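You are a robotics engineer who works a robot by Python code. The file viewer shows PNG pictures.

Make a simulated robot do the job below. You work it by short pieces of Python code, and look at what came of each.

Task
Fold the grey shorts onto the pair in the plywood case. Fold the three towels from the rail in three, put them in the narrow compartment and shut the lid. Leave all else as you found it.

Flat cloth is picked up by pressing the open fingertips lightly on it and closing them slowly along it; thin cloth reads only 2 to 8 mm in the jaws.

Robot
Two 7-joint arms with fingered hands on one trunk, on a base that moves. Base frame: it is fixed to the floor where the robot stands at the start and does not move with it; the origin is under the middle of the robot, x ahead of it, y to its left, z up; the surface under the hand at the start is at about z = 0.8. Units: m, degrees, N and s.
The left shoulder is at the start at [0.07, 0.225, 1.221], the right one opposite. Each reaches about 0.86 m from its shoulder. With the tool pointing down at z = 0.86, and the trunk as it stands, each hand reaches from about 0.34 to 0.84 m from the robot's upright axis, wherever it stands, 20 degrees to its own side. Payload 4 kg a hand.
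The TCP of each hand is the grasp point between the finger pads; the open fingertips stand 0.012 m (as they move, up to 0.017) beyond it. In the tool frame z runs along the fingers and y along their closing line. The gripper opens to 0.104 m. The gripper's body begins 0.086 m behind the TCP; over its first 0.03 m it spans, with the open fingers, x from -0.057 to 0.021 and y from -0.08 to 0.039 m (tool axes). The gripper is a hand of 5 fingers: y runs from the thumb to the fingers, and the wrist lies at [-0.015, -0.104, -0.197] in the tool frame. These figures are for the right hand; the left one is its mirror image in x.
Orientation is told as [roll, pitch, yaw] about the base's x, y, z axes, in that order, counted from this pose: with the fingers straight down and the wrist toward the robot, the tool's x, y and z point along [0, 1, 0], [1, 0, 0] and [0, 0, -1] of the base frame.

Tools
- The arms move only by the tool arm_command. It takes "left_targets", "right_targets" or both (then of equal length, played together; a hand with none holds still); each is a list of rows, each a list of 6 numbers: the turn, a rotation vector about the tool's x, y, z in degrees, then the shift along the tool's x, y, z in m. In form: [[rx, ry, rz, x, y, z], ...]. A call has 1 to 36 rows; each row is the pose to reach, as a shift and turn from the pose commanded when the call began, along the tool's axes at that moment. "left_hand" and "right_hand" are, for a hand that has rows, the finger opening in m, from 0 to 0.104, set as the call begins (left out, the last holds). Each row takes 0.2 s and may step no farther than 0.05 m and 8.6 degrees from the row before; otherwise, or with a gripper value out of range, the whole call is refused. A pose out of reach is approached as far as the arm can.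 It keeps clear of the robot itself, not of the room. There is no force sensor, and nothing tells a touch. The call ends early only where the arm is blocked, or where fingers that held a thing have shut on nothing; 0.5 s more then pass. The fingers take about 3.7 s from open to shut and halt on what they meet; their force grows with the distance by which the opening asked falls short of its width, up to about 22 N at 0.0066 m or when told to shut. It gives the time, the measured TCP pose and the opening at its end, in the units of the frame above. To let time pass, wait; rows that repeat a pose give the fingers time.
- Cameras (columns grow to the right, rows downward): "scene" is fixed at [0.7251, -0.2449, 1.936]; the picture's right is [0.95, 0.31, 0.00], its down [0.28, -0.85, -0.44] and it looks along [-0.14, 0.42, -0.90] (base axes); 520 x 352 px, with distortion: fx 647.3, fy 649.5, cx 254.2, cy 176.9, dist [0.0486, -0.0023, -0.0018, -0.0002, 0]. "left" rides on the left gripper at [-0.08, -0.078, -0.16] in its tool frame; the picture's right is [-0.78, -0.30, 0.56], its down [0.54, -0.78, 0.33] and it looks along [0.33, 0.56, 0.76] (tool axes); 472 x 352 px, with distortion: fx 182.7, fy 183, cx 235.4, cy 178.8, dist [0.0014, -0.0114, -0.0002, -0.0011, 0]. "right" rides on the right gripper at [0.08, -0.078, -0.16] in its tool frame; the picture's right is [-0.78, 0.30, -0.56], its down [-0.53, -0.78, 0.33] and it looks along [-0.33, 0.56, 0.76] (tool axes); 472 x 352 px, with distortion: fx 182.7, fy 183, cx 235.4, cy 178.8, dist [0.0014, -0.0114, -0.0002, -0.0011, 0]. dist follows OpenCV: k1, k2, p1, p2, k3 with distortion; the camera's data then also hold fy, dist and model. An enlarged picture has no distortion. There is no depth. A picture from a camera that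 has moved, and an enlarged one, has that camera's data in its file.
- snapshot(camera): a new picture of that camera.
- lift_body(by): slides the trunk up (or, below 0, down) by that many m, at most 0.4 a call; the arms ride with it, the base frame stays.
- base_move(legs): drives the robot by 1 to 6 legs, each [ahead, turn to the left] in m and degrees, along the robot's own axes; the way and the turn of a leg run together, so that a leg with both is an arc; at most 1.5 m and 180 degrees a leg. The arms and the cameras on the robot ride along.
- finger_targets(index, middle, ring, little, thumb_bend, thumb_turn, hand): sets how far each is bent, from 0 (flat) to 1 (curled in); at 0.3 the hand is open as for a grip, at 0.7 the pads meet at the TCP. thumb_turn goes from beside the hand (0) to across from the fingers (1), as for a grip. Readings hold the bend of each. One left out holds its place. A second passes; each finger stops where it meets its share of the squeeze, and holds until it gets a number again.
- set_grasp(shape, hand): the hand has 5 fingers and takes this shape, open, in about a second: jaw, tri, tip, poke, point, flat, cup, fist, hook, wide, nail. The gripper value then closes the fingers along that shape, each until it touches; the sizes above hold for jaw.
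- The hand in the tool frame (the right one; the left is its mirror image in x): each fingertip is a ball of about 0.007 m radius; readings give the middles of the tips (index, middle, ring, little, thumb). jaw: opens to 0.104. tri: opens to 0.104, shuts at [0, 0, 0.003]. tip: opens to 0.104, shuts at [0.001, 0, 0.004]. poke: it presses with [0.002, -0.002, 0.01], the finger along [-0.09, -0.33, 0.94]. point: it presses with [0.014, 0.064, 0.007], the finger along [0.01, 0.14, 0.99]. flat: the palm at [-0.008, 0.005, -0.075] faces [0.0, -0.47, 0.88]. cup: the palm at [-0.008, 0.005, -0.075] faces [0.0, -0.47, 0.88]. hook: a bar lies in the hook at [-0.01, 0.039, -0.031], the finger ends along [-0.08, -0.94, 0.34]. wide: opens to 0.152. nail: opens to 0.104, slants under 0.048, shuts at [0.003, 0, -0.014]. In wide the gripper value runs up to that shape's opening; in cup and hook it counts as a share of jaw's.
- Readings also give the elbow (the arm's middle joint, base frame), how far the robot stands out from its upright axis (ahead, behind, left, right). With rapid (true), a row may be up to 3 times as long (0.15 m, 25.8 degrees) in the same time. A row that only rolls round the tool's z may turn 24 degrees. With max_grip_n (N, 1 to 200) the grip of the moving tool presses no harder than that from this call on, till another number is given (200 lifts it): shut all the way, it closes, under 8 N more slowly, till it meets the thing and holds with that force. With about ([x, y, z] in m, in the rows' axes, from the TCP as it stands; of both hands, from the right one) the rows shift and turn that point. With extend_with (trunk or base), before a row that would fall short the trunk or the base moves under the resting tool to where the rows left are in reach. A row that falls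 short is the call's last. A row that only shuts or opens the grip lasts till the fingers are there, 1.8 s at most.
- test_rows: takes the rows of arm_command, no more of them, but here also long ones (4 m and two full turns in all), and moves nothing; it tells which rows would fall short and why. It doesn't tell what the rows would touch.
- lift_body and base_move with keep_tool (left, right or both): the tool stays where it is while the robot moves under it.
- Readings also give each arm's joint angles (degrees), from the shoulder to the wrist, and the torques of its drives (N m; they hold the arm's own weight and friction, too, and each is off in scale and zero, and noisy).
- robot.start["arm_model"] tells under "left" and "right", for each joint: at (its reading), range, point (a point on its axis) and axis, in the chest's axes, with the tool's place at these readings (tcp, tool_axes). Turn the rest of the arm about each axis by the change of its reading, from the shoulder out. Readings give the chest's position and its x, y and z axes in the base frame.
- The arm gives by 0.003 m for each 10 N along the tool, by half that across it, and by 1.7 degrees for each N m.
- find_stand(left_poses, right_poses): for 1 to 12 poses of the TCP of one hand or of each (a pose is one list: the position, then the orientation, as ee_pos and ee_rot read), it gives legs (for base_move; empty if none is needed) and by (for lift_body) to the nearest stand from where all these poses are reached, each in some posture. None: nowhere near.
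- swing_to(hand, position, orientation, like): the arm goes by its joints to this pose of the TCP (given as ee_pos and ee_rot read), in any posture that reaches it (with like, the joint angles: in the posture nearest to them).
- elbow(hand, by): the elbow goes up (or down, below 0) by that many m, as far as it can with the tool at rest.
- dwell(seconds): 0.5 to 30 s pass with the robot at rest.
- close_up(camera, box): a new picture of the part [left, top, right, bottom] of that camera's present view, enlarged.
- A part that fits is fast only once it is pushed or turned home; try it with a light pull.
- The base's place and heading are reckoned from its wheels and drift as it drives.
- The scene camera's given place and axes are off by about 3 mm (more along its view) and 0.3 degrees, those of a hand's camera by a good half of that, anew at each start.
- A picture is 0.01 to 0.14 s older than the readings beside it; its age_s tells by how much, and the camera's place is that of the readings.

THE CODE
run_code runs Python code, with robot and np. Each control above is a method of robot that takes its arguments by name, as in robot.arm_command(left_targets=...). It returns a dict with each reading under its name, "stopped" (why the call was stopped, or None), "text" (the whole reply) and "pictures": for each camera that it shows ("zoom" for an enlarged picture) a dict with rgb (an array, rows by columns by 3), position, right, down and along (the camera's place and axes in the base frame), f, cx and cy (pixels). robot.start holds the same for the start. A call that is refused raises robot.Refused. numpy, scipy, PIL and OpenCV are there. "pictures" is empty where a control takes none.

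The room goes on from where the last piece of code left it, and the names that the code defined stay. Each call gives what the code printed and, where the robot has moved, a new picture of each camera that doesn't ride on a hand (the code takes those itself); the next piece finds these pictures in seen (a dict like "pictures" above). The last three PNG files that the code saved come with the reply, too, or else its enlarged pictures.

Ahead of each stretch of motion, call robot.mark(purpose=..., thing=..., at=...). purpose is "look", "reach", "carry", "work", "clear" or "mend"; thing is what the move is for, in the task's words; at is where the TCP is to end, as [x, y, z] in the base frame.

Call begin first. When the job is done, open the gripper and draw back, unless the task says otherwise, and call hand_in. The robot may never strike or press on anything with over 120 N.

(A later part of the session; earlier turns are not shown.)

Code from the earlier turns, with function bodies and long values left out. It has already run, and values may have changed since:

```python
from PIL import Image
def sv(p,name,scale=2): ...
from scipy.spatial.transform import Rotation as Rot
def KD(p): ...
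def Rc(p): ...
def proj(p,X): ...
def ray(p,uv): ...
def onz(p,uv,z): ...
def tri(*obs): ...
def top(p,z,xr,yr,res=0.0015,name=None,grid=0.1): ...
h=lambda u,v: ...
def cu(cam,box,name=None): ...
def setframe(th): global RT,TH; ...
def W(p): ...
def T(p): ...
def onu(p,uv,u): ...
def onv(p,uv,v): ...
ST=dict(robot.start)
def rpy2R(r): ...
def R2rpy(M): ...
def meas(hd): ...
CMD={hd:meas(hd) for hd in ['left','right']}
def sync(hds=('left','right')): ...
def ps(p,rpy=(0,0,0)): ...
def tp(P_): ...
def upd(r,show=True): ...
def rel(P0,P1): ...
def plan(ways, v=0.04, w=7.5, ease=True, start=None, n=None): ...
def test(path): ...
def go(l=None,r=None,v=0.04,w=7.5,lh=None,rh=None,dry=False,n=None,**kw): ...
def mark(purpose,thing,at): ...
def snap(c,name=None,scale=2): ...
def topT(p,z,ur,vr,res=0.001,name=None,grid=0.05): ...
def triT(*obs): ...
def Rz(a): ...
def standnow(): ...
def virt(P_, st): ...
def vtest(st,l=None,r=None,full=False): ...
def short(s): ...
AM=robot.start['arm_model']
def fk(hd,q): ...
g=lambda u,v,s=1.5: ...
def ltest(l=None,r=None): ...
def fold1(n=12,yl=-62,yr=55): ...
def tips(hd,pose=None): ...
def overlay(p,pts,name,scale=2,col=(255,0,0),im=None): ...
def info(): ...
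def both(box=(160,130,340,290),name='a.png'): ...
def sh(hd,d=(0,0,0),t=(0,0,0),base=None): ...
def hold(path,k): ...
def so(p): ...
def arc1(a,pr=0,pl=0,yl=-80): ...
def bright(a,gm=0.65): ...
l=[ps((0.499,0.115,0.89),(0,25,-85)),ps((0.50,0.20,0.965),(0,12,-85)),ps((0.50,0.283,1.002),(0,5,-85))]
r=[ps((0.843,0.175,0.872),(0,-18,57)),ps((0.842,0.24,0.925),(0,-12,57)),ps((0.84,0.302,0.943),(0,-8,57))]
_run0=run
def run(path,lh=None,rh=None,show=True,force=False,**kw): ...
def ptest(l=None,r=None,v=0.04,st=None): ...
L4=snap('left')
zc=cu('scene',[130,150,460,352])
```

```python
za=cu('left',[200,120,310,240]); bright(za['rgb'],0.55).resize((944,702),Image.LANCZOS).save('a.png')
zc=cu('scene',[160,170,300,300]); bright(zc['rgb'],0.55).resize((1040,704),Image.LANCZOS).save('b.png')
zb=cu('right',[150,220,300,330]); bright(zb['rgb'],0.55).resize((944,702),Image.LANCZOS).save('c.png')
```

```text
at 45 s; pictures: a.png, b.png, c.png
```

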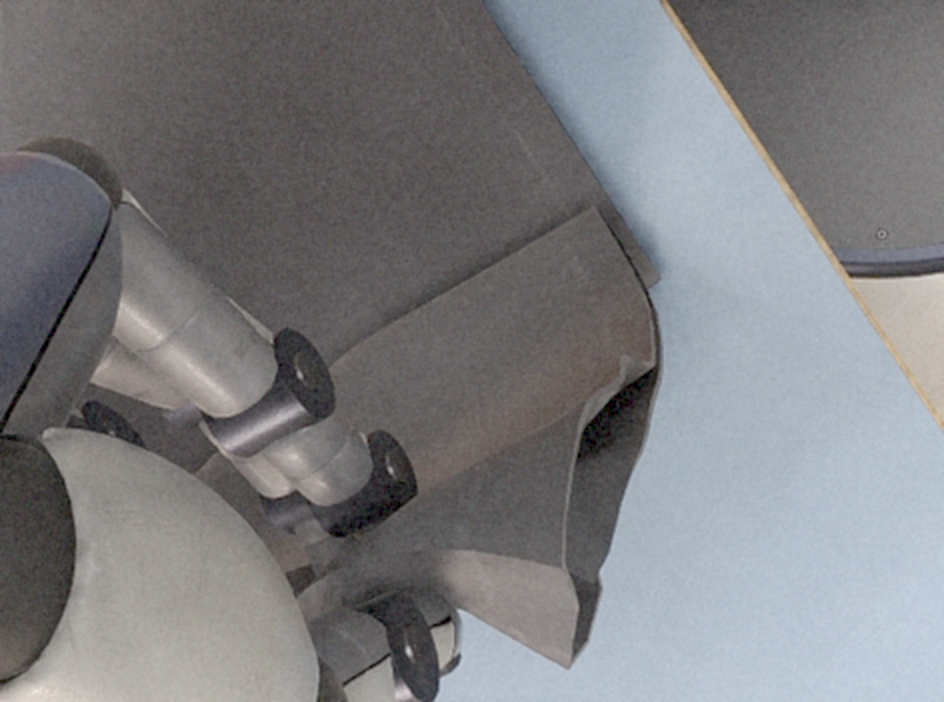

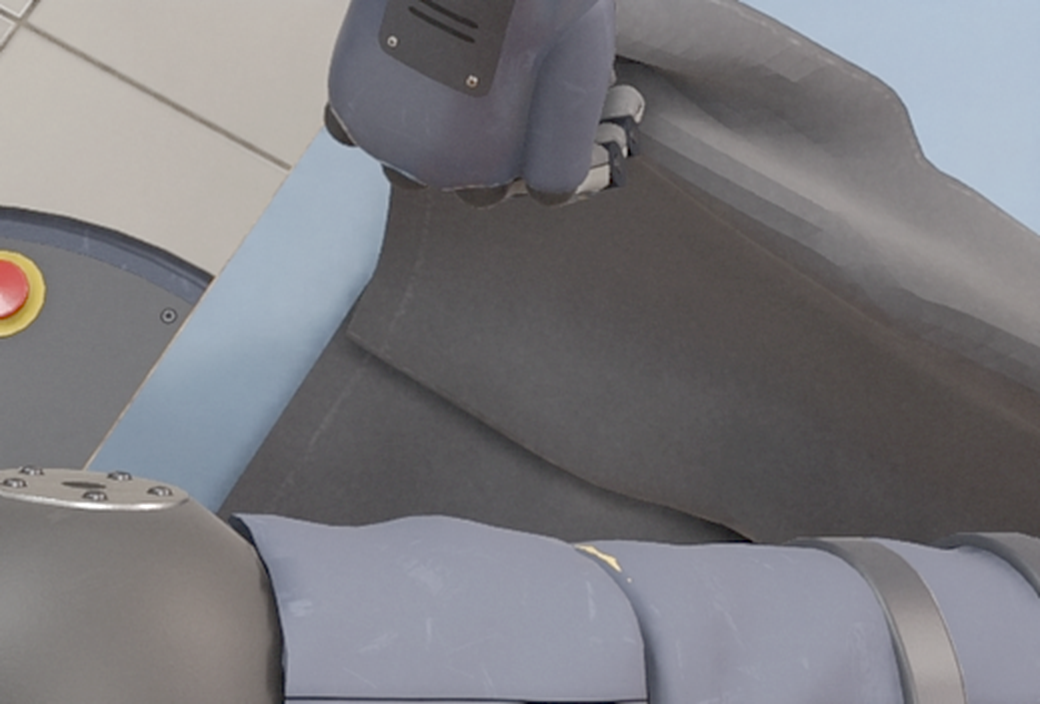

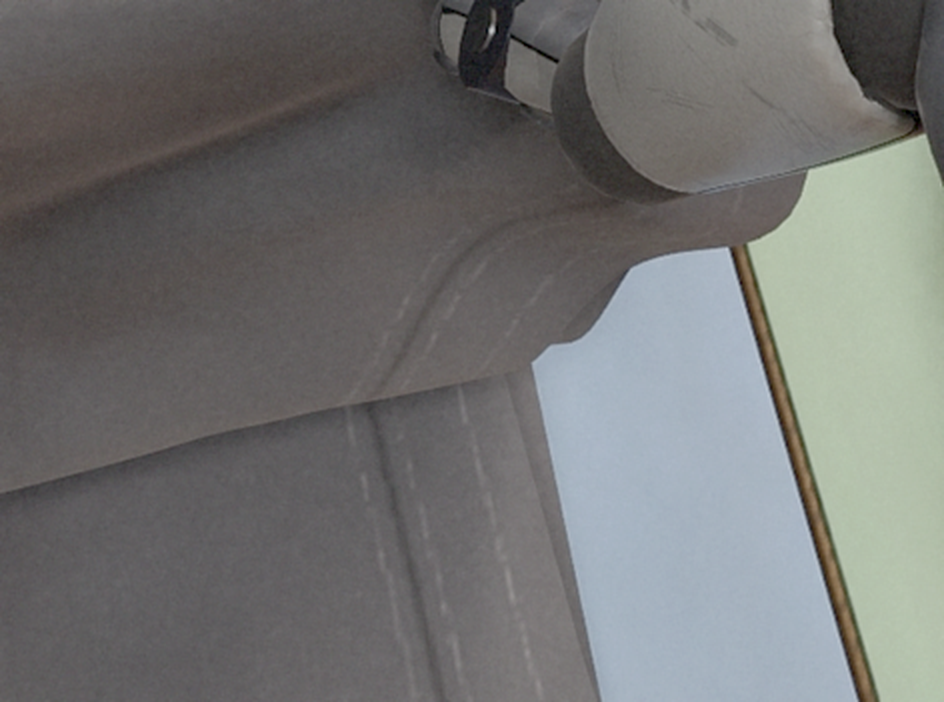

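```python
_=go(l=[ps((0.497,0.312,1.028),(0,35,-90))],r=[ps((0.836,0.322,0.972),(0,-8,57))],v=0.015)
za=cu('left',[200,120,310,240]); bright(za['rgb'],0.55).resize((944,702),Image.LANCZOS).save('a.png')
zc=cu('scene',[130,150,460,352]); bright(topT(so(zc),0.808,(0.4,1.0),(0.0,0.45),res=0.0008)).save('b.png')
zb=cu('right',[100,200,330,352]); bright(zb['rgb'],0.55).resize((944,702),Image.LANCZOS).save('c.png')
```

```text
t 46.3 stopped None base [0.2357, 0.0913, -13.8] chest z 1.2213
  left [0.497  0.3112 1.0278] [ -0.2  34.6 -90.2] open 0.0031 q [76.3, 46.9, -68.5, 142.6, 93.3, -101.9, 5.7] elb [0.52 0.59 1.17]
  right [0.8355 0.3217 0.9722] [ 0.1 -7.9 57.4] open 0.0 q [107.5, -17.8, -145.3, 54.8, -1.7, 17.0, 140.9] elb [0.58 0.02 1.3 ]
at 47 s; pictures: scene, a.png, b.png, c.png
```

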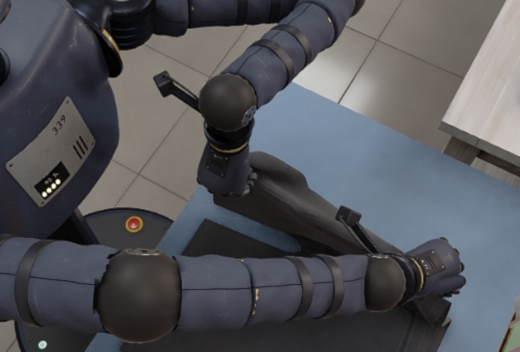

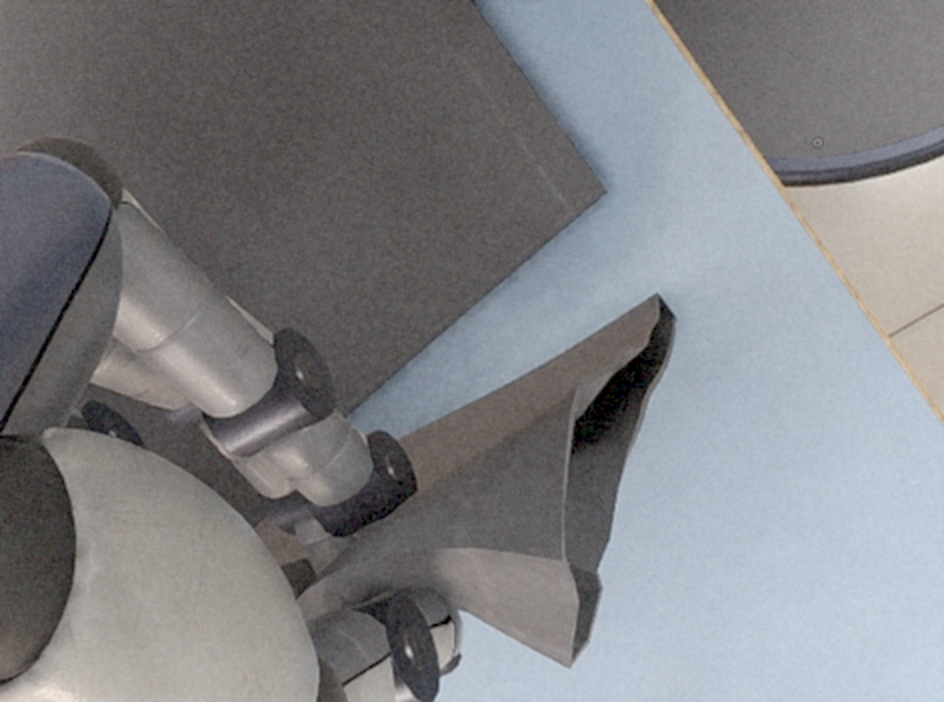

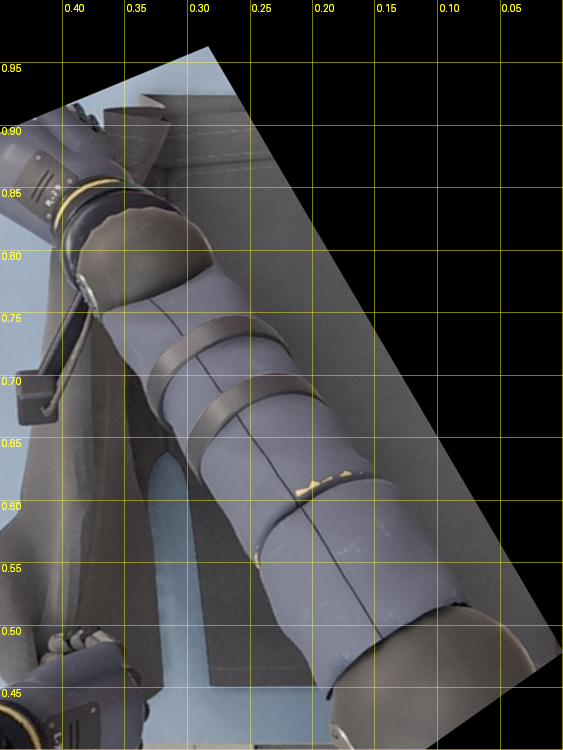

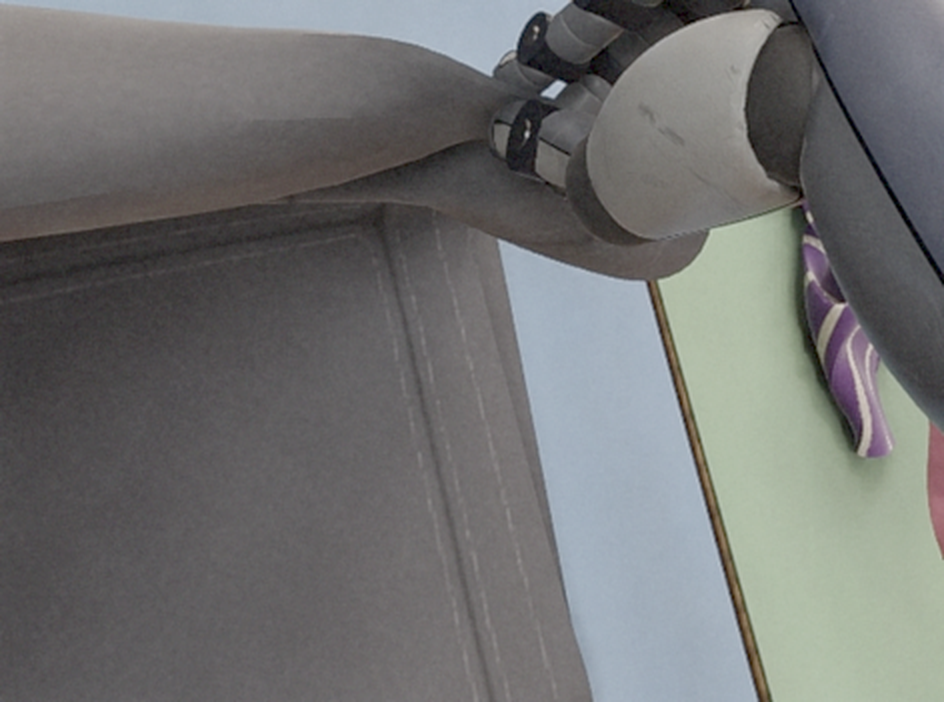

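```python
mark('work','grey shorts',(0.498,0.088,0.838))
l=[ps((0.497,0.272,1.008),(0,32,-90)),ps((0.497,0.232,0.983),(0,26,-88)),ps((0.497,0.18,0.942),(0,20,-86)),ps((0.497,0.127,0.89),(0,15,-85)),ps((0.497,0.088,0.838),(0,10,-85))]
r=[ps((0.837,0.292,0.966),(0,-8,57)),ps((0.838,0.258,0.948),(0,-8,57)),ps((0.838,0.218,0.917),(0,-8,57)),ps((0.838,0.184,0.875),(0,-8,57)),ps((0.838,0.162,0.834),(0,-8,57))]
_=go(l=l,r=r,v=0.025)
L4=snap('left'); R4=snap('right','right.png')
bright(L4['rgb']).resize((944,704),Image.LANCZOS).save('left.png')
zc=cu('scene',[130,150,460,352]); bright(topT(so(zc),0.812,(0.4,1.0),(0.0,0.45),res=0.0008)).save('b.png')
```

```text
t 50.7 stopped None base [0.2357, 0.0913, -13.8] chest z 1.2208
  left [0.4962 0.0869 0.8377] [  0.2  10.  -85.1] open 0.0027 q [50.3, 22.4, -87.4, 121.5, 46.0, -71.2, 12.4] elb [0.53 0.46 1.02]
  right [0.838  0.1624 0.8345] [ 0.1 -7.9 57.4] open 0.0 q [88.1, 9.0, -130.5, 64.2, -33.5, 10.6, 136.2] elb [ 0.6  -0.13  1.2 ]
at 51 s; pictures: scene, right.png, left.png, b.png
```

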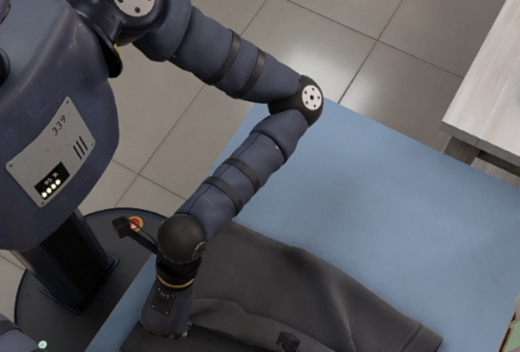

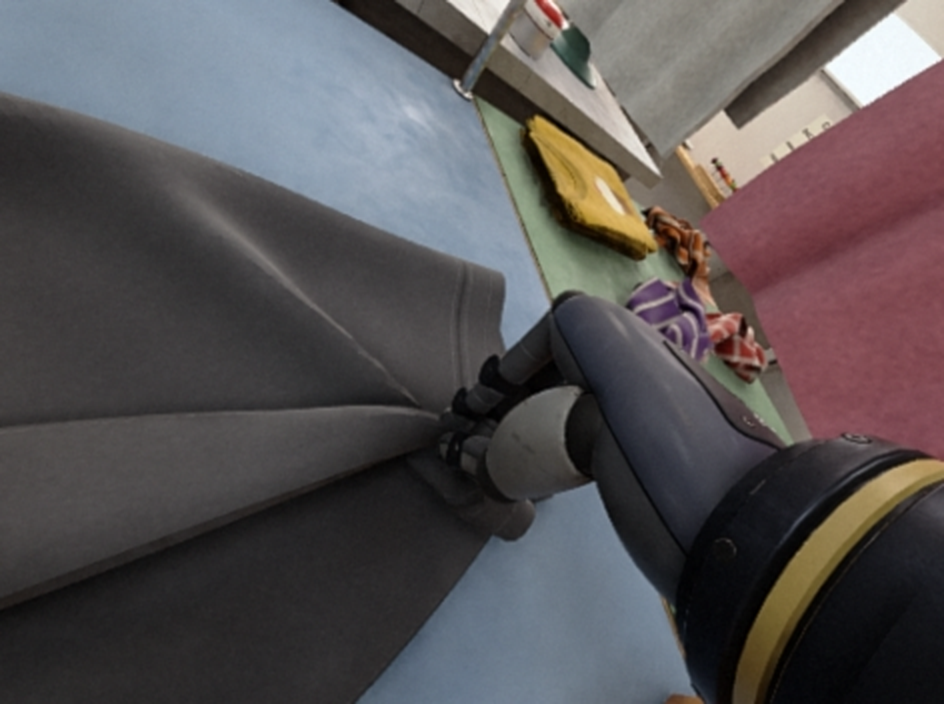

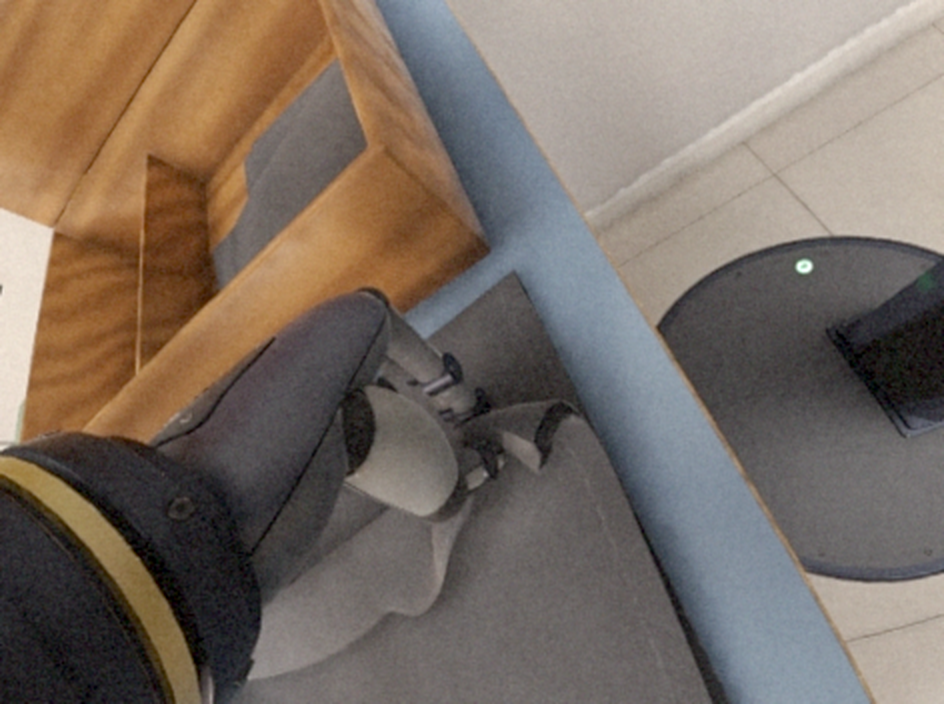

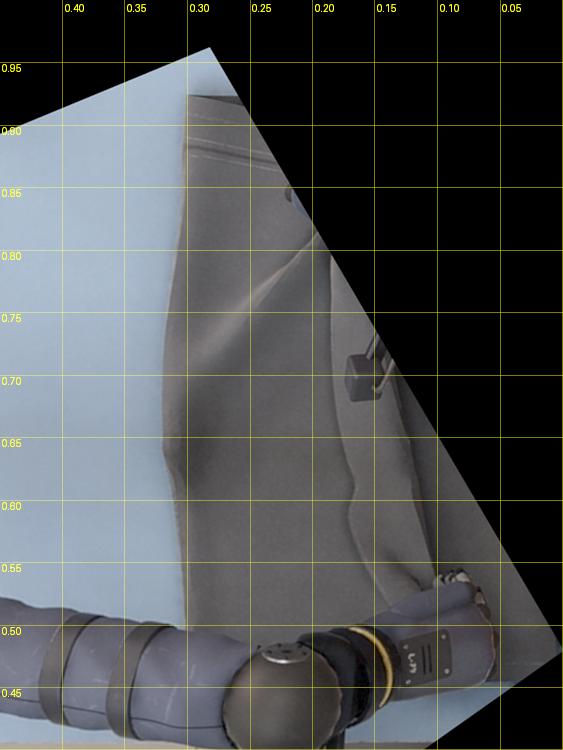

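```python
_=go(l=[ps((0.497,0.076,0.833),(0,5,-85))],r=[ps((0.843,0.146,0.83),(0,-5,57))],v=0.01,show=False)
mark('clear','grey shorts',(0.575,0.03,0.9))
path=hold(plan({'left':[sh('left',d=(0,0,0.003))],'right':[sh('right',d=(0,0,0.003))]},n=1,ease=False),4)
_=run(path,lh=0.04,rh=0.04)
L4=snap('left'); R4=snap('right','right.png')
bright(L4['rgb']).resize((944,704),Image.LANCZOS).save('left.png')
```

```text
t 52.8 stopped None base [0.2357, 0.0912, -13.8] chest z 1.2207
  left [0.4965 0.0752 0.8356] [ -0.3   5.  -85.2] open 0.0398 q [48.3, 23.8, -86.7, 121.4, 44.4, -65.7, 11.0] elb [0.52 0.47 1.01]
  right [0.8435 0.1459 0.8332] [-0.2 -5.1 57.4] open 0.0405 q [88.9, 8.8, -131.9, 62.4, -33.2, 13.9, 136.5] elb [ 0.6  -0.13  1.2 ]
at 53 s; pictures: scene, right.png, left.png
```

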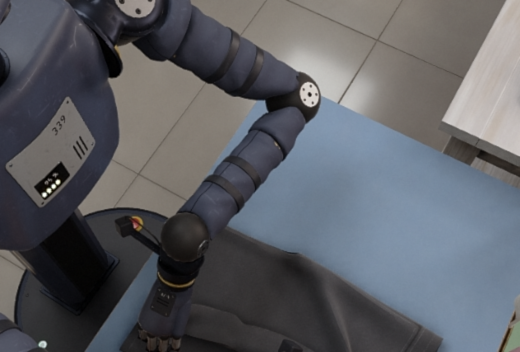

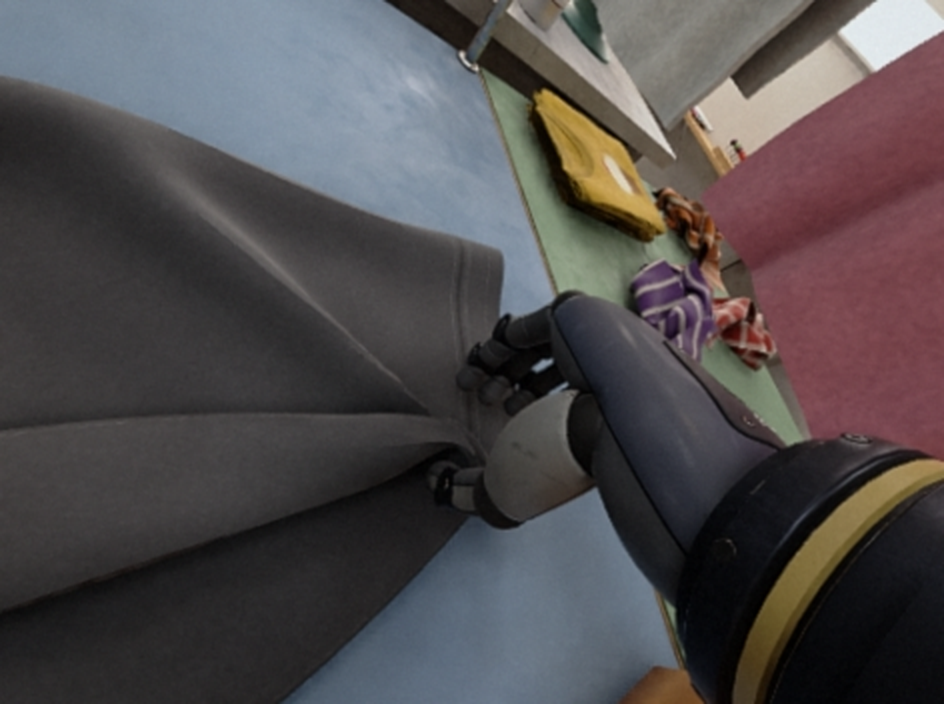

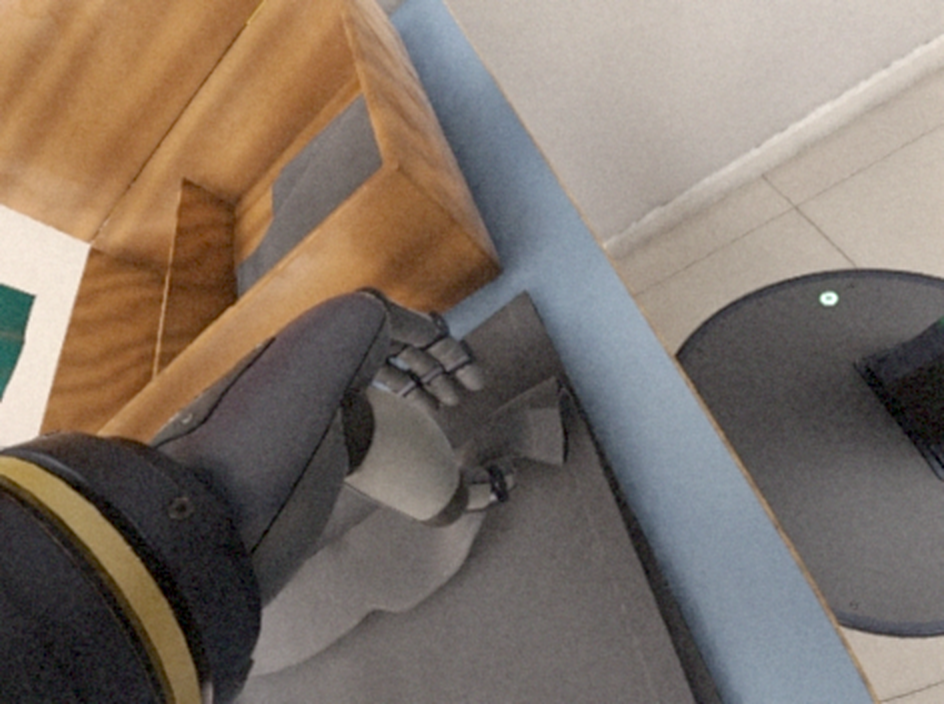

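```python
za=cu('left',[110,160,310,345]); bright(za['rgb'],0.55).resize((944,702),Image.LANCZOS).save('a.png')
zc=cu('scene',[170,255,340,352]); bright(zc['rgb'],0.55).resize((1040,704),Image.LANCZOS).save('b.png')
zb=cu('right',[0,130,270,352])
a=bright(topT(za,0.815,(0.42,0.95),(-0.03,0.27),res=0.0008),0.55);b=bright(topT(so(zc),0.815,(0.42,0.95),(-0.03,0.27),res=0.0008),0.55);c=bright(topT(zb,0.815,(0.42,0.95),(-0.03,0.27),res=0.0008),0.55)
Image.fromarray(np.hstack([np.array(x) for x in (a,b,c)])).save('c.png')
print(T(tips('left')).round(3),T(tips('right')).round(3))
```

```text
[[0.493 0.048 0.829]
 [0.51  0.049 0.83 ]
 [0.526 0.05  0.833]
 [0.542 0.049 0.845]
 [0.494 0.103 0.835]] [[0.853 0.172 0.832]
 [0.867 0.162 0.832]
 [0.881 0.154 0.835]
 [0.895 0.147 0.848]
 [0.827 0.122 0.828]]
at 53 s; pictures: a.png, b.png, c.png
```

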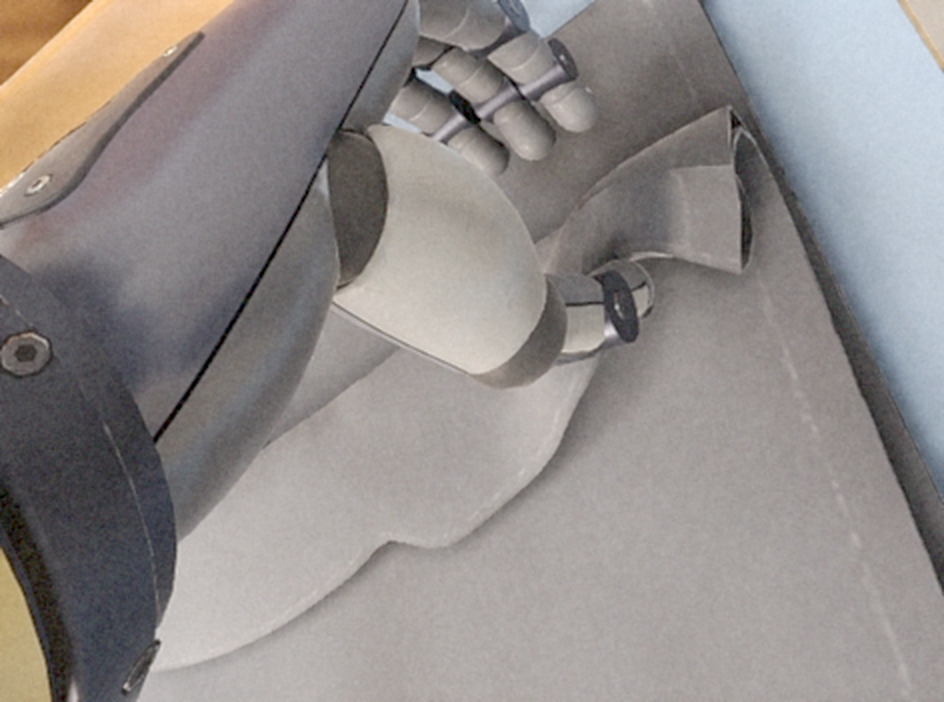

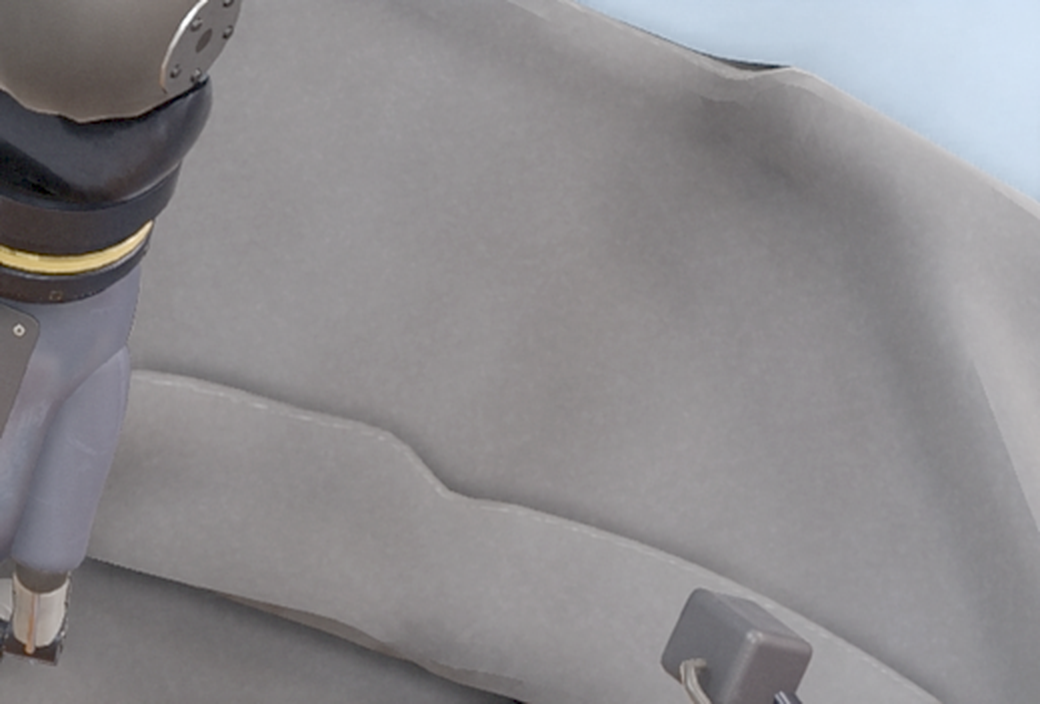

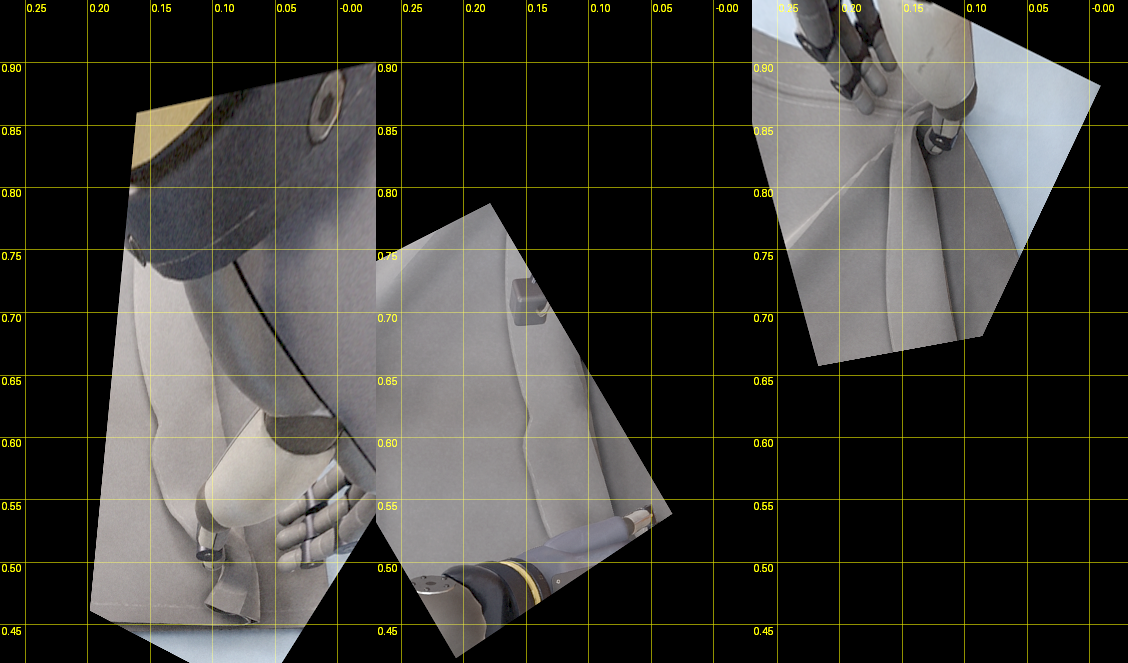

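```python
def pat(tool_pt,p,rpy):
    q,M=ps(p,rpy); return q-M@np.array(tool_pt,float),M
thL=(0,-0.027,0.0035); fiR=(-0.002,0.027,0.004)
l=[pat(thL,(0.499,0.114,0.82),(0,-10,-85)),pat(thL,(0.545,0.117,0.8165),(0,-20,-85)),pat(thL,(0.572,0.082,0.82),(0,-22,-85)),pat(thL,(0.58,0.046,0.836),(0,-22,-85)),pat(thL,(0.58,0.05,0.875),(0,-22,-85))]
r=[pat(fiR,(0.835,0.18,0.823),(0,8,60)),pat(fiR,(0.79,0.174,0.8175),(0,18,66)),pat(fiR,(0.762,0.125,0.819),(0,20,68)),pat(fiR,(0.755,0.07,0.835),(0,20,68)),pat(fiR,(0.76,0.062,0.875),(0,20,68))]
print(ptest(l,r,0.02))
```

```text
OK
at 53 s; pictures: scene
```

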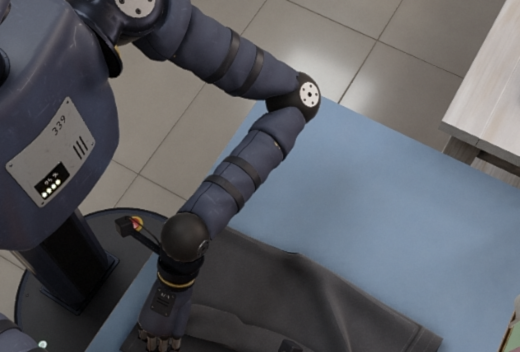

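```python
mark('work','grey shorts',tp(l[-1])[0])
_=go(l=l,r=r,v=0.018)
def views(z=0.812,ur=(0.4,1.0),vr=(-0.08,0.4),res=0.001,gm=0.65):
    global Lp,Rp,Sp
    Lp=snap('left'); Rp=snap('right'); Sp=so(snap('scene'))
    bright(Lp['rgb'],gm).resize((944,704),Image.LANCZOS).save('left.png'); bright(Rp['rgb'],gm).resize((944,704),Image.LANCZOS).save('right.png')
    im=np.hstack([np.array(bright(topT(p,z,ur,vr,res=res),gm)) for p in (Sp,Lp,Rp)]); Image.fromarray(im).save('top.png')
views()
```

```text
t 56.5 stopped None base [0.2357, 0.0913, -13.8] chest z 1.2192
  left [0.5817 0.0257 0.8881] [ -0.4 -22.  -84.8] open 0.0401 q [53.2, 29.5, -84.3, 112.3, 60.0, -31.1, -4.6] elb [0.53 0.5  1.04]
  right [0.7502 0.0402 0.8886] [-0.  19.8 68.3] open 0.0405 q [99.8, 22.1, -125.5, 84.5, -70.2, 43.3, 162.4] elb [ 0.58 -0.2   1.26]
at 56 s; pictures: scene, left.png, right.png, top.png
```

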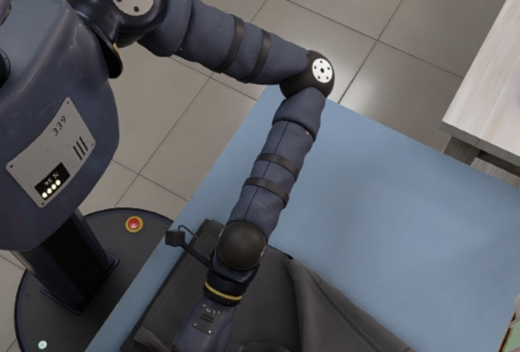

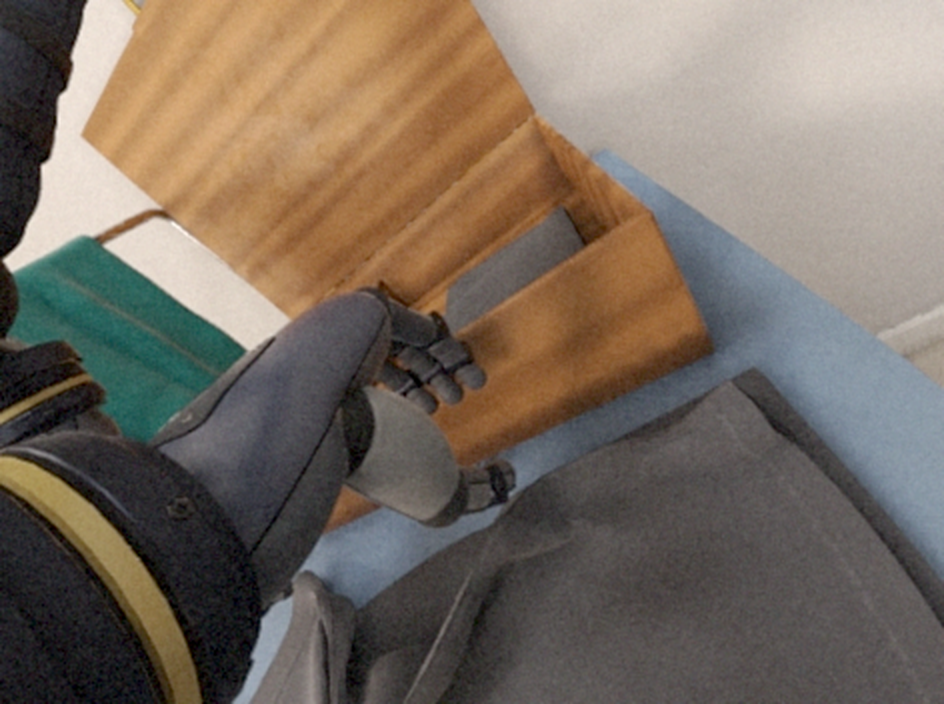

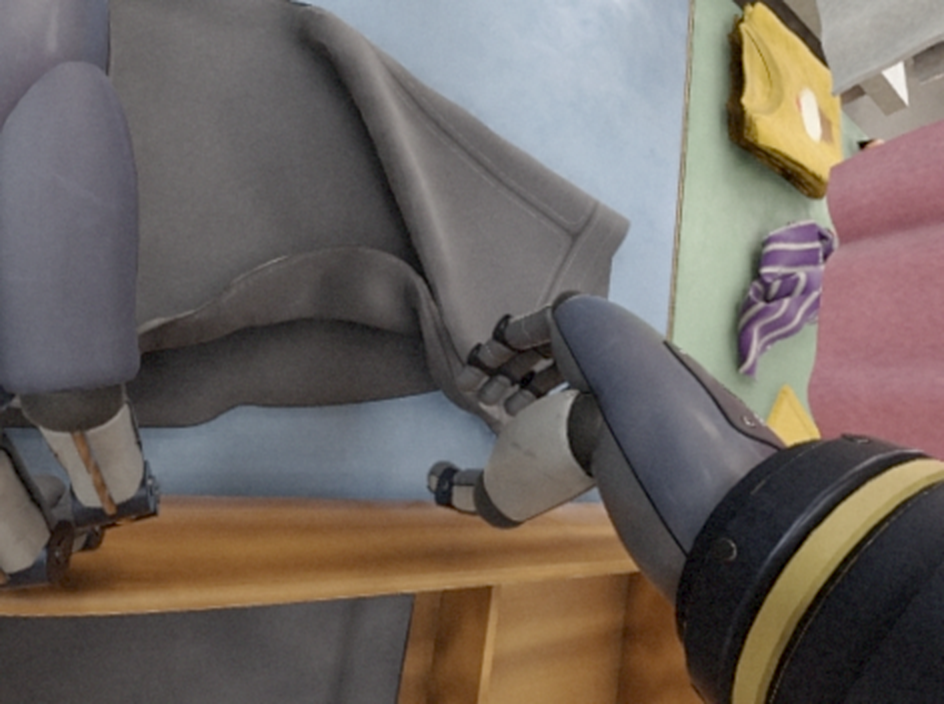

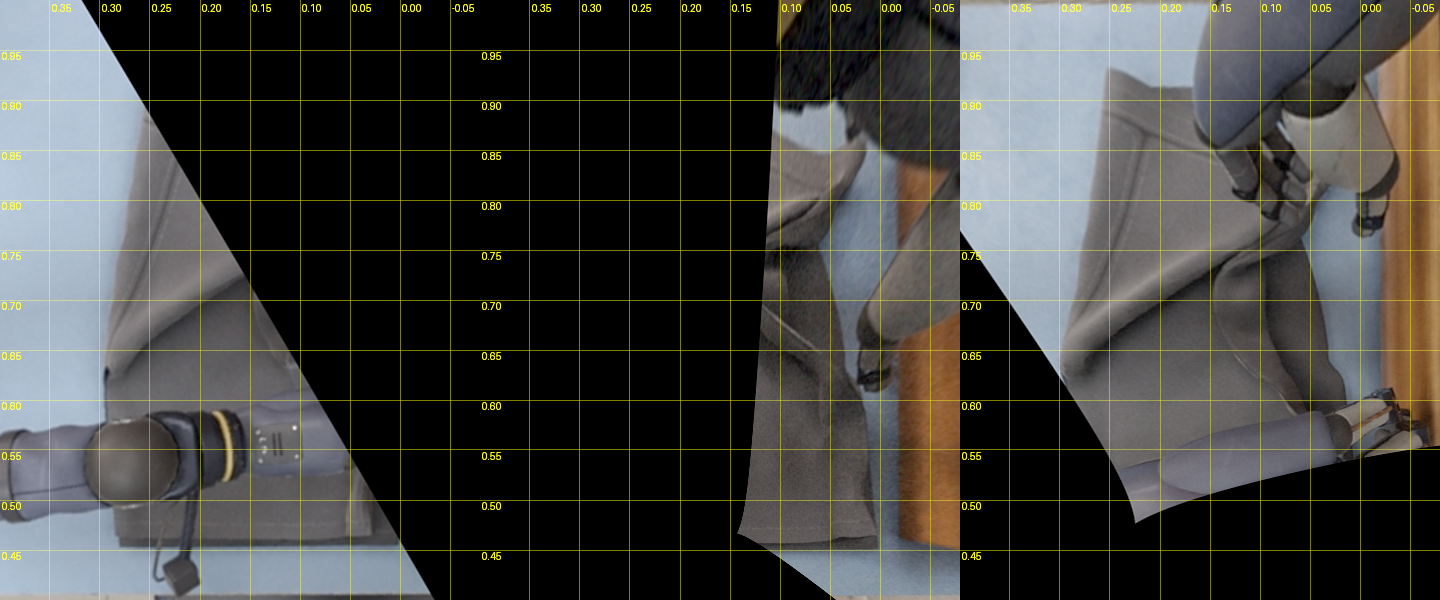

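```python
za=cu('left',[100,255,260,352]); bright(za['rgb'],0.6).resize((944,702),Image.LANCZOS).save('a.png')
zb=cu('right',[150,90,330,240]); bright(zb['rgb'],0.6).resize((944,702),Image.LANCZOS).save('b.png')
print(T(tips('right')).round(3))
```

```text
[[0.753 0.065 0.876]
 [0.769 0.058 0.876]
 [0.785 0.053 0.878]
 [0.802 0.055 0.89 ]
 [0.74  0.015 0.895]]
at 56 s; pictures: a.png, b.png
```

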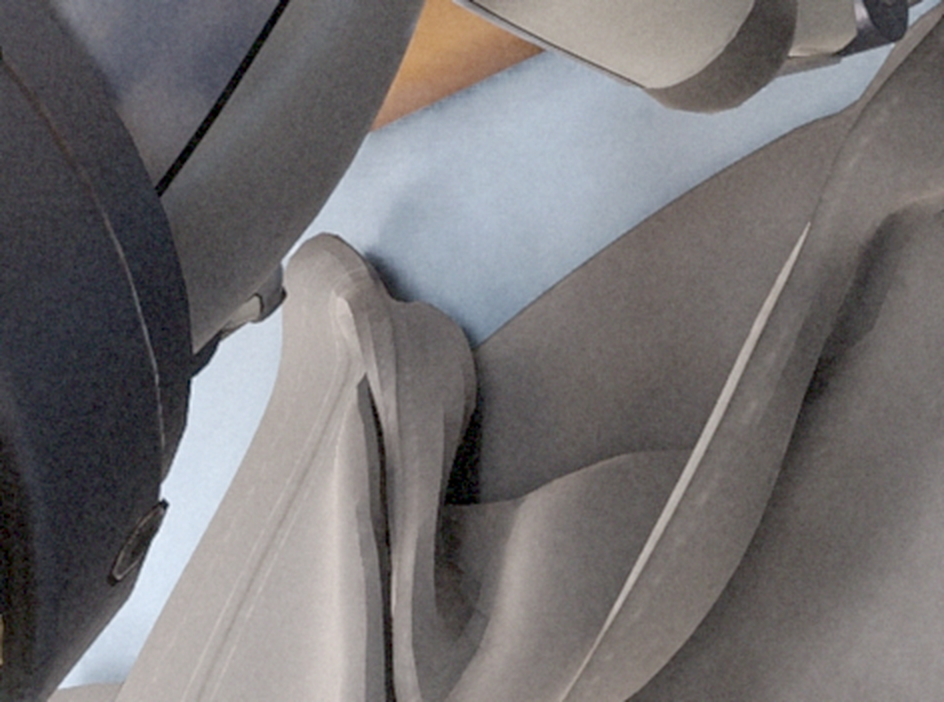

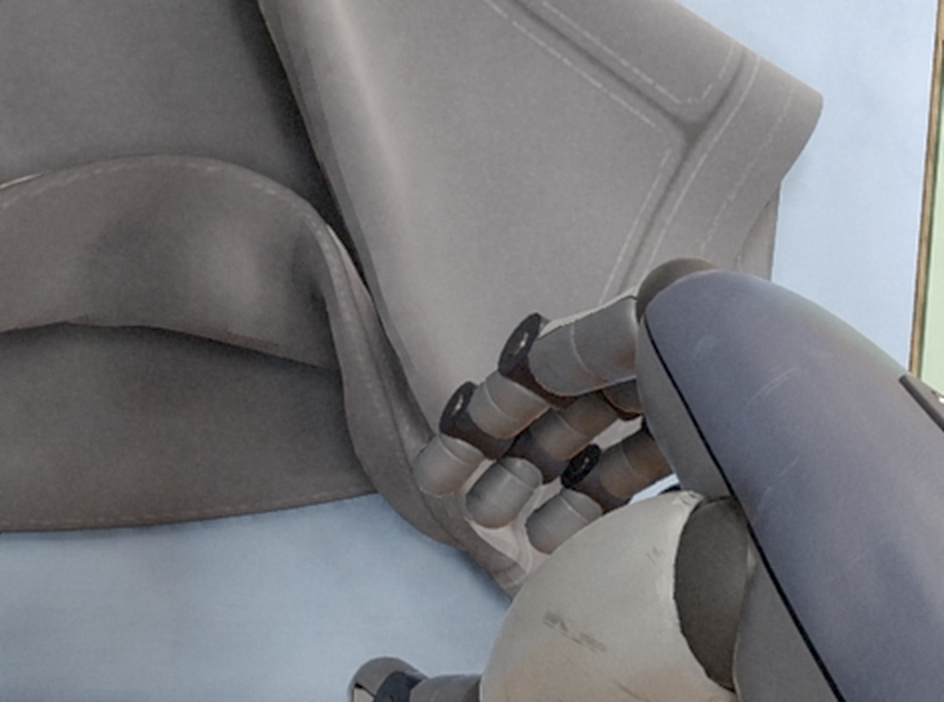

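```python
print(T(onz(za,[h(325,235),h(345,297),h(283,290),h(395,298),h(270,400),h(470,345)],0.812)).round(3))
print(T(onz(za,[h(325,235),h(345,297),h(283,290),h(395,298),h(270,400),h(470,345)],0.825)).round(3))
print(T(onz(zb,[h(520,585),h(450,548),h(378,495),h(685,130),h(820,100),h(778,195),h(772,280)],0.812)).round(3))
print(triT((za,h(345,297)),(zb,h(520,575))), triT((za,h(470,345)),(zb,h(378,495))))
l=[ps((0.53,0.06,0.865),(0,-8,-85)),ps((0.49,0.075,0.84),(0,0,-85))]
for y in (-20,0,15):
    r=[ps((0.79,0.055,0.9),(0,10,35)),ps((0.825,0.05,0.87),(0,0,y))]
    print(y,ptest(l,r))
```

```text
[[0.844 0.016 0.812]
 [0.821 0.038 0.812]
 [0.859 0.029 0.812]
 [0.795 0.044 0.812]
 [0.845 0.06  0.812]
 [0.756 0.062 0.812]]
[[0.821 0.025 0.825]
 [0.799 0.046 0.825]
 [0.835 0.037 0.825]
 [0.775 0.051 0.825]
 [0.822 0.066 0.825]
 [0.738 0.068 0.825]]
[[0.818 0.035 0.812]
 [0.79  0.044 0.812]
 [0.763 0.058 0.812]
 [0.864 0.214 0.812]
 [0.932 0.251 0.812]
 [0.914 0.204 0.812]
 [0.916 0.168 0.812]]
(array([0.8168, 0.0392, 0.8145]), [array([ 0.7, -1. ]), array([ 0.5, -0.7])]) (array([0.7659, 0.0581, 0.8043]), [array([ 0.3, -0.6]), array([ 0.2, -0.4])])
-20 r: rows 7, 8, 9, 10, 11, 12, 1 joint 5, 7 at its end (1 is at the shoul 0.003
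0 r: rows 7, 8, 9, 10, 11  joint 5, 7 at its end (1 is at the shoul 0.004
15 r: rows 7, 8, 9  joint 5, 7 at its end (1 is at the shoul 0.006
at 56 s; pictures: scene
```

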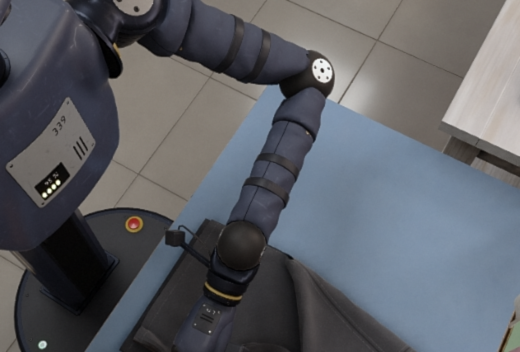

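```python
from scipy.optimize import least_squares
def chest():
    return np.array(ST['chest position']),np.array(ST['chest axes']).T
def fkT(hd,q,st=None):
    p,M,pts=fk(hd,q)
    if st is None:
        c,A=chest(); return T(c+A@p),RT.T@A@M,T(c+pts@A.T)
    A=Rz(st[2]); c=np.array([st[0],st[1],st[3]]); return c+A@p,A@M,c+pts@A.T
def ik(hd,P_,q0,wq=0.0005,st=None):
    pt,Mt=T(P_[0]),RT.T@P_[1]; rg=np.array(AM[hd]['range']); q0=np.clip(np.array(q0,float),rg[:,0]+1,rg[:,1]-1)
    def f(q):
        p,M,_=fkT(hd,q,st); return np.r_[(p-pt)*10,Rot.from_matrix(Mt.T@M).as_rotvec()*2,(q-q0)*wq]
    s=least_squares(f,q0,bounds=(rg[:,0],rg[:,1])); return s.x,np.linalg.norm(f(s.x)[:6])
print(fkT('right',ST['right_joint angles'])[0],tp(meas('right')))
tgt=ps((0.82,0.06,0.90),(0,0,-10))
for q0 in ([60,20,-60,70,45,-70,45],[75,25,-90,70,60,-50,70],[50,15,-35,70,20,-80,30]):
    q1,e=ik('right',tgt,q0); print(q1.round(0),round(e,4))
    qa=np.array(ST['right_joint angles'])
    for t in np.linspace(0,1,7):
        p,M,pts=fkT('right',qa+(q1-qa)*t); print('   ',p.round(3),'wrist',pts[5].round(2),'elb',pts[3].round(2),'cam',(p+M@[0.08,-0.078,-0.16]).round(2),R2rpy(M).round(0))
```

```text
[0.7498 0.0403 0.8882] (array([0.7502, 0.0402, 0.8886]), array([-0.    , 19.8   , 68.2914]))
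[ 57.  20. -65.  90.  24. -85.  67.] 0.0005
    [0.75  0.04  0.888] wrist [0.75 0.01 1.11] elb [ 0.58 -0.2   1.26] cam [0.67 0.05 1.07] [ 0. 20. 68.]
    [0.757 0.178 0.927] wrist [0.74 0.04 1.1 ] elb [ 0.58 -0.2   1.23] cam [0.66 0.1  1.07] [  4. -11.  71.]
    [0.797 0.25  0.997] wrist [0.73 0.06 1.1 ] elb [ 0.58 -0.2   1.19] cam [0.66 0.14 1.09] [  6. -35.  60.]
    [0.858 0.245 1.044] wrist [0.72 0.08 1.1 ] elb [ 0.58 -0.19  1.15] cam [0.69 0.18 1.11] [ 14. -47.  34.]
    [0.902 0.186 1.033] wrist [0.71 0.08 1.1 ] elb [ 0.57 -0.19  1.12] cam [0.72 0.19 1.11] [ 19. -42.   8.]
    [0.893 0.115 0.97 ] wrist [0.71 0.08 1.1 ] elb [ 0.56 -0.19  1.09] cam [0.75 0.17 1.09] [ 12. -25.  -6.]
    [0.82 0.06 0.9 ] wrist [0.71 0.06 1.1 ] elb [ 0.54 -0.19  1.05] cam [0.76 0.15 1.06] [  0.   0. -10.]
[ 80.  23. -97.  90.  43. -73.  86.] 0.0005
    [0.75  0.04  0.888] wrist [0.75 0.01 1.11] elb [ 0.58 -0.2   1.26] cam [0.67 0.05 1.07] [ 0. 20. 68.]
    [0.758 0.146 0.92 ] wrist [0.74 0.02 1.1 ] elb [ 0.58 -0.2   1.24] cam [0.67 0.08 1.08] [ 7. -5. 67.]
    [0.796 0.205 0.97 ] wrist [0.74 0.03 1.1 ] elb [ 0.58 -0.2   1.23] cam [0.67 0.12 1.09] [ 11. -25.  55.]
    [0.849 0.208 1.004] wrist [0.73 0.04 1.1 ] elb [ 0.58 -0.2   1.21] cam [0.7  0.14 1.11] [ 17. -34.  34.]
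    [0.887 0.168 0.996] wrist [0.72 0.05 1.1 ] elb [ 0.58 -0.21  1.19] cam [0.73 0.16 1.11] [ 19. -31.  12.]
    [0.881 0.111 0.951] wrist [0.72 0.06 1.1 ] elb [ 0.58 -0.21  1.18] cam [0.75 0.16 1.09] [ 13. -19.  -2.]
    [0.82 0.06 0.9 ] wrist [0.71 0.06 1.1 ] elb [ 0.58 -0.21  1.16] cam [0.76 0.15 1.06] [  0.   0. -10.]
[ 41.   9. -41.  90.   6. -91.  48.] 0.0004
    [0.75  0.04  0.888] wrist [0.75 0.01 1.11] elb [ 0.58 -0.2   1.26] cam [0.67 0.05 1.07] [ 0. 20. 68.]
    [0.751 0.211 0.935] wrist [0.73 0.06 1.1 ] elb [ 0.59 -0.19  1.21] cam [0.65 0.12 1.07] [  1. -14.  77.]
    [0.784 0.3   1.028] wrist [0.72 0.1  1.1 ] elb [ 0.59 -0.18  1.16] cam [0.64 0.18 1.09] [ -3. -43.  70.]
    [0.848 0.291 1.096] wrist [0.7  0.12 1.11] elb [ 0.58 -0.16  1.11] cam [0.67 0.22 1.12] [  5. -58.  42.]
    [0.903 0.215 1.085] wrist [0.7  0.12 1.12] elb [ 0.56 -0.15  1.07] cam [0.71 0.22 1.13] [ 17. -52.   6.]
    [0.9   0.125 1.001] wrist [0.71 0.1  1.11] elb [ 0.53 -0.14  1.02] cam [0.75 0.19 1.11] [ 10. -30.  -8.]
    [0.82 0.06 0.9 ] wrist [0.71 0.06 1.1 ] elb [ 0.5  -0.13  0.98] cam [0.76 0.15 1.06] [  0.   0. -10.]
at 56 s; pictures: none, as the robot has not moved
```

```python
mark('mend','grey shorts',(0.49,0.075,0.8145))
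_=go(l=[ps((0.525,0.06,0.865),(0,-8,-85)),ps((0.49,0.075,0.835),(0,0,-85)),ps((0.49,0.075,0.8145),(0,0,-85))],v=[0.03,0.025,0.01])
def swing(hd,P_,like):
    r=robot.swing_to(hand=hd,position=[float(a) for a in P_[0]],orientation=[float(a) for a in R2rpy(P_[1])],like=[float(a) for a in like]); upd(r); sync([hd]); return r
mark('mend','grey shorts',(0.825,0.06,0.885))
_=swing('right',ps((0.825,0.06,0.885),(0,0,-15)),[70,22,-82,88,35,-78,77])
info(); views()
```

```text
t 58.4 stopped None base [0.2357, 0.0912, -13.8] chest z 1.2192
  left [0.4896 0.074  0.8156] [ -0.2  -0.1 -85. ] open 0.0401 q [46.8, 27.0, -90.3, 121.3, 39.9, -56.2, 11.6] elb [0.51 0.49 1.01]
  right [0.7499 0.0403 0.8882] [-0.  19.8 68.3] open 0.0405 q [99.8, 22.1, -125.5, 84.5, -70.3, 43.3, 162.4] elb [ 0.58 -0.2   1.26]
t 62.2 stopped None base [0.2357, 0.0913, -13.8] chest z 1.2205
  left [0.4897 0.0741 0.816 ] [ -0.1  -0.2 -85. ] open 0.0388 q [46.7, 27.1, -90.4, 121.2, 39.7, -56.0, 11.5] elb [0.51 0.49 1.01]
  right [0.8246 0.0605 0.8848] [  0.    0.3 -15. ] open 0.0405 q [66.0, 20.8, -80.3, 86.0, 31.5, -81.6, 80.1] elb [ 0.56 -0.19  1.1 ]
left tips z [0.8118 0.8122 0.816  0.8285 0.8129] bend [0.54, 0.55, 0.54, 0.55, 0.55, 1.0] tq [8.35, -0.41, 4.3, 4.99, -0.15, 0.41, 0.01] dz [-0.0005 -0.0008  0.0015]
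right tips z [0.8813 0.8811 0.8837 0.8968 0.8819] bend [0.55, 0.54, 0.54, 0.55, 0.54, 1.0] tq [16.04, -0.52, 6.54, 2.68, -0.82, 0.4, 0.08] dz [0. 0. 0.]
at 62 s; pictures: scene, left.png, right.png, top.png
```

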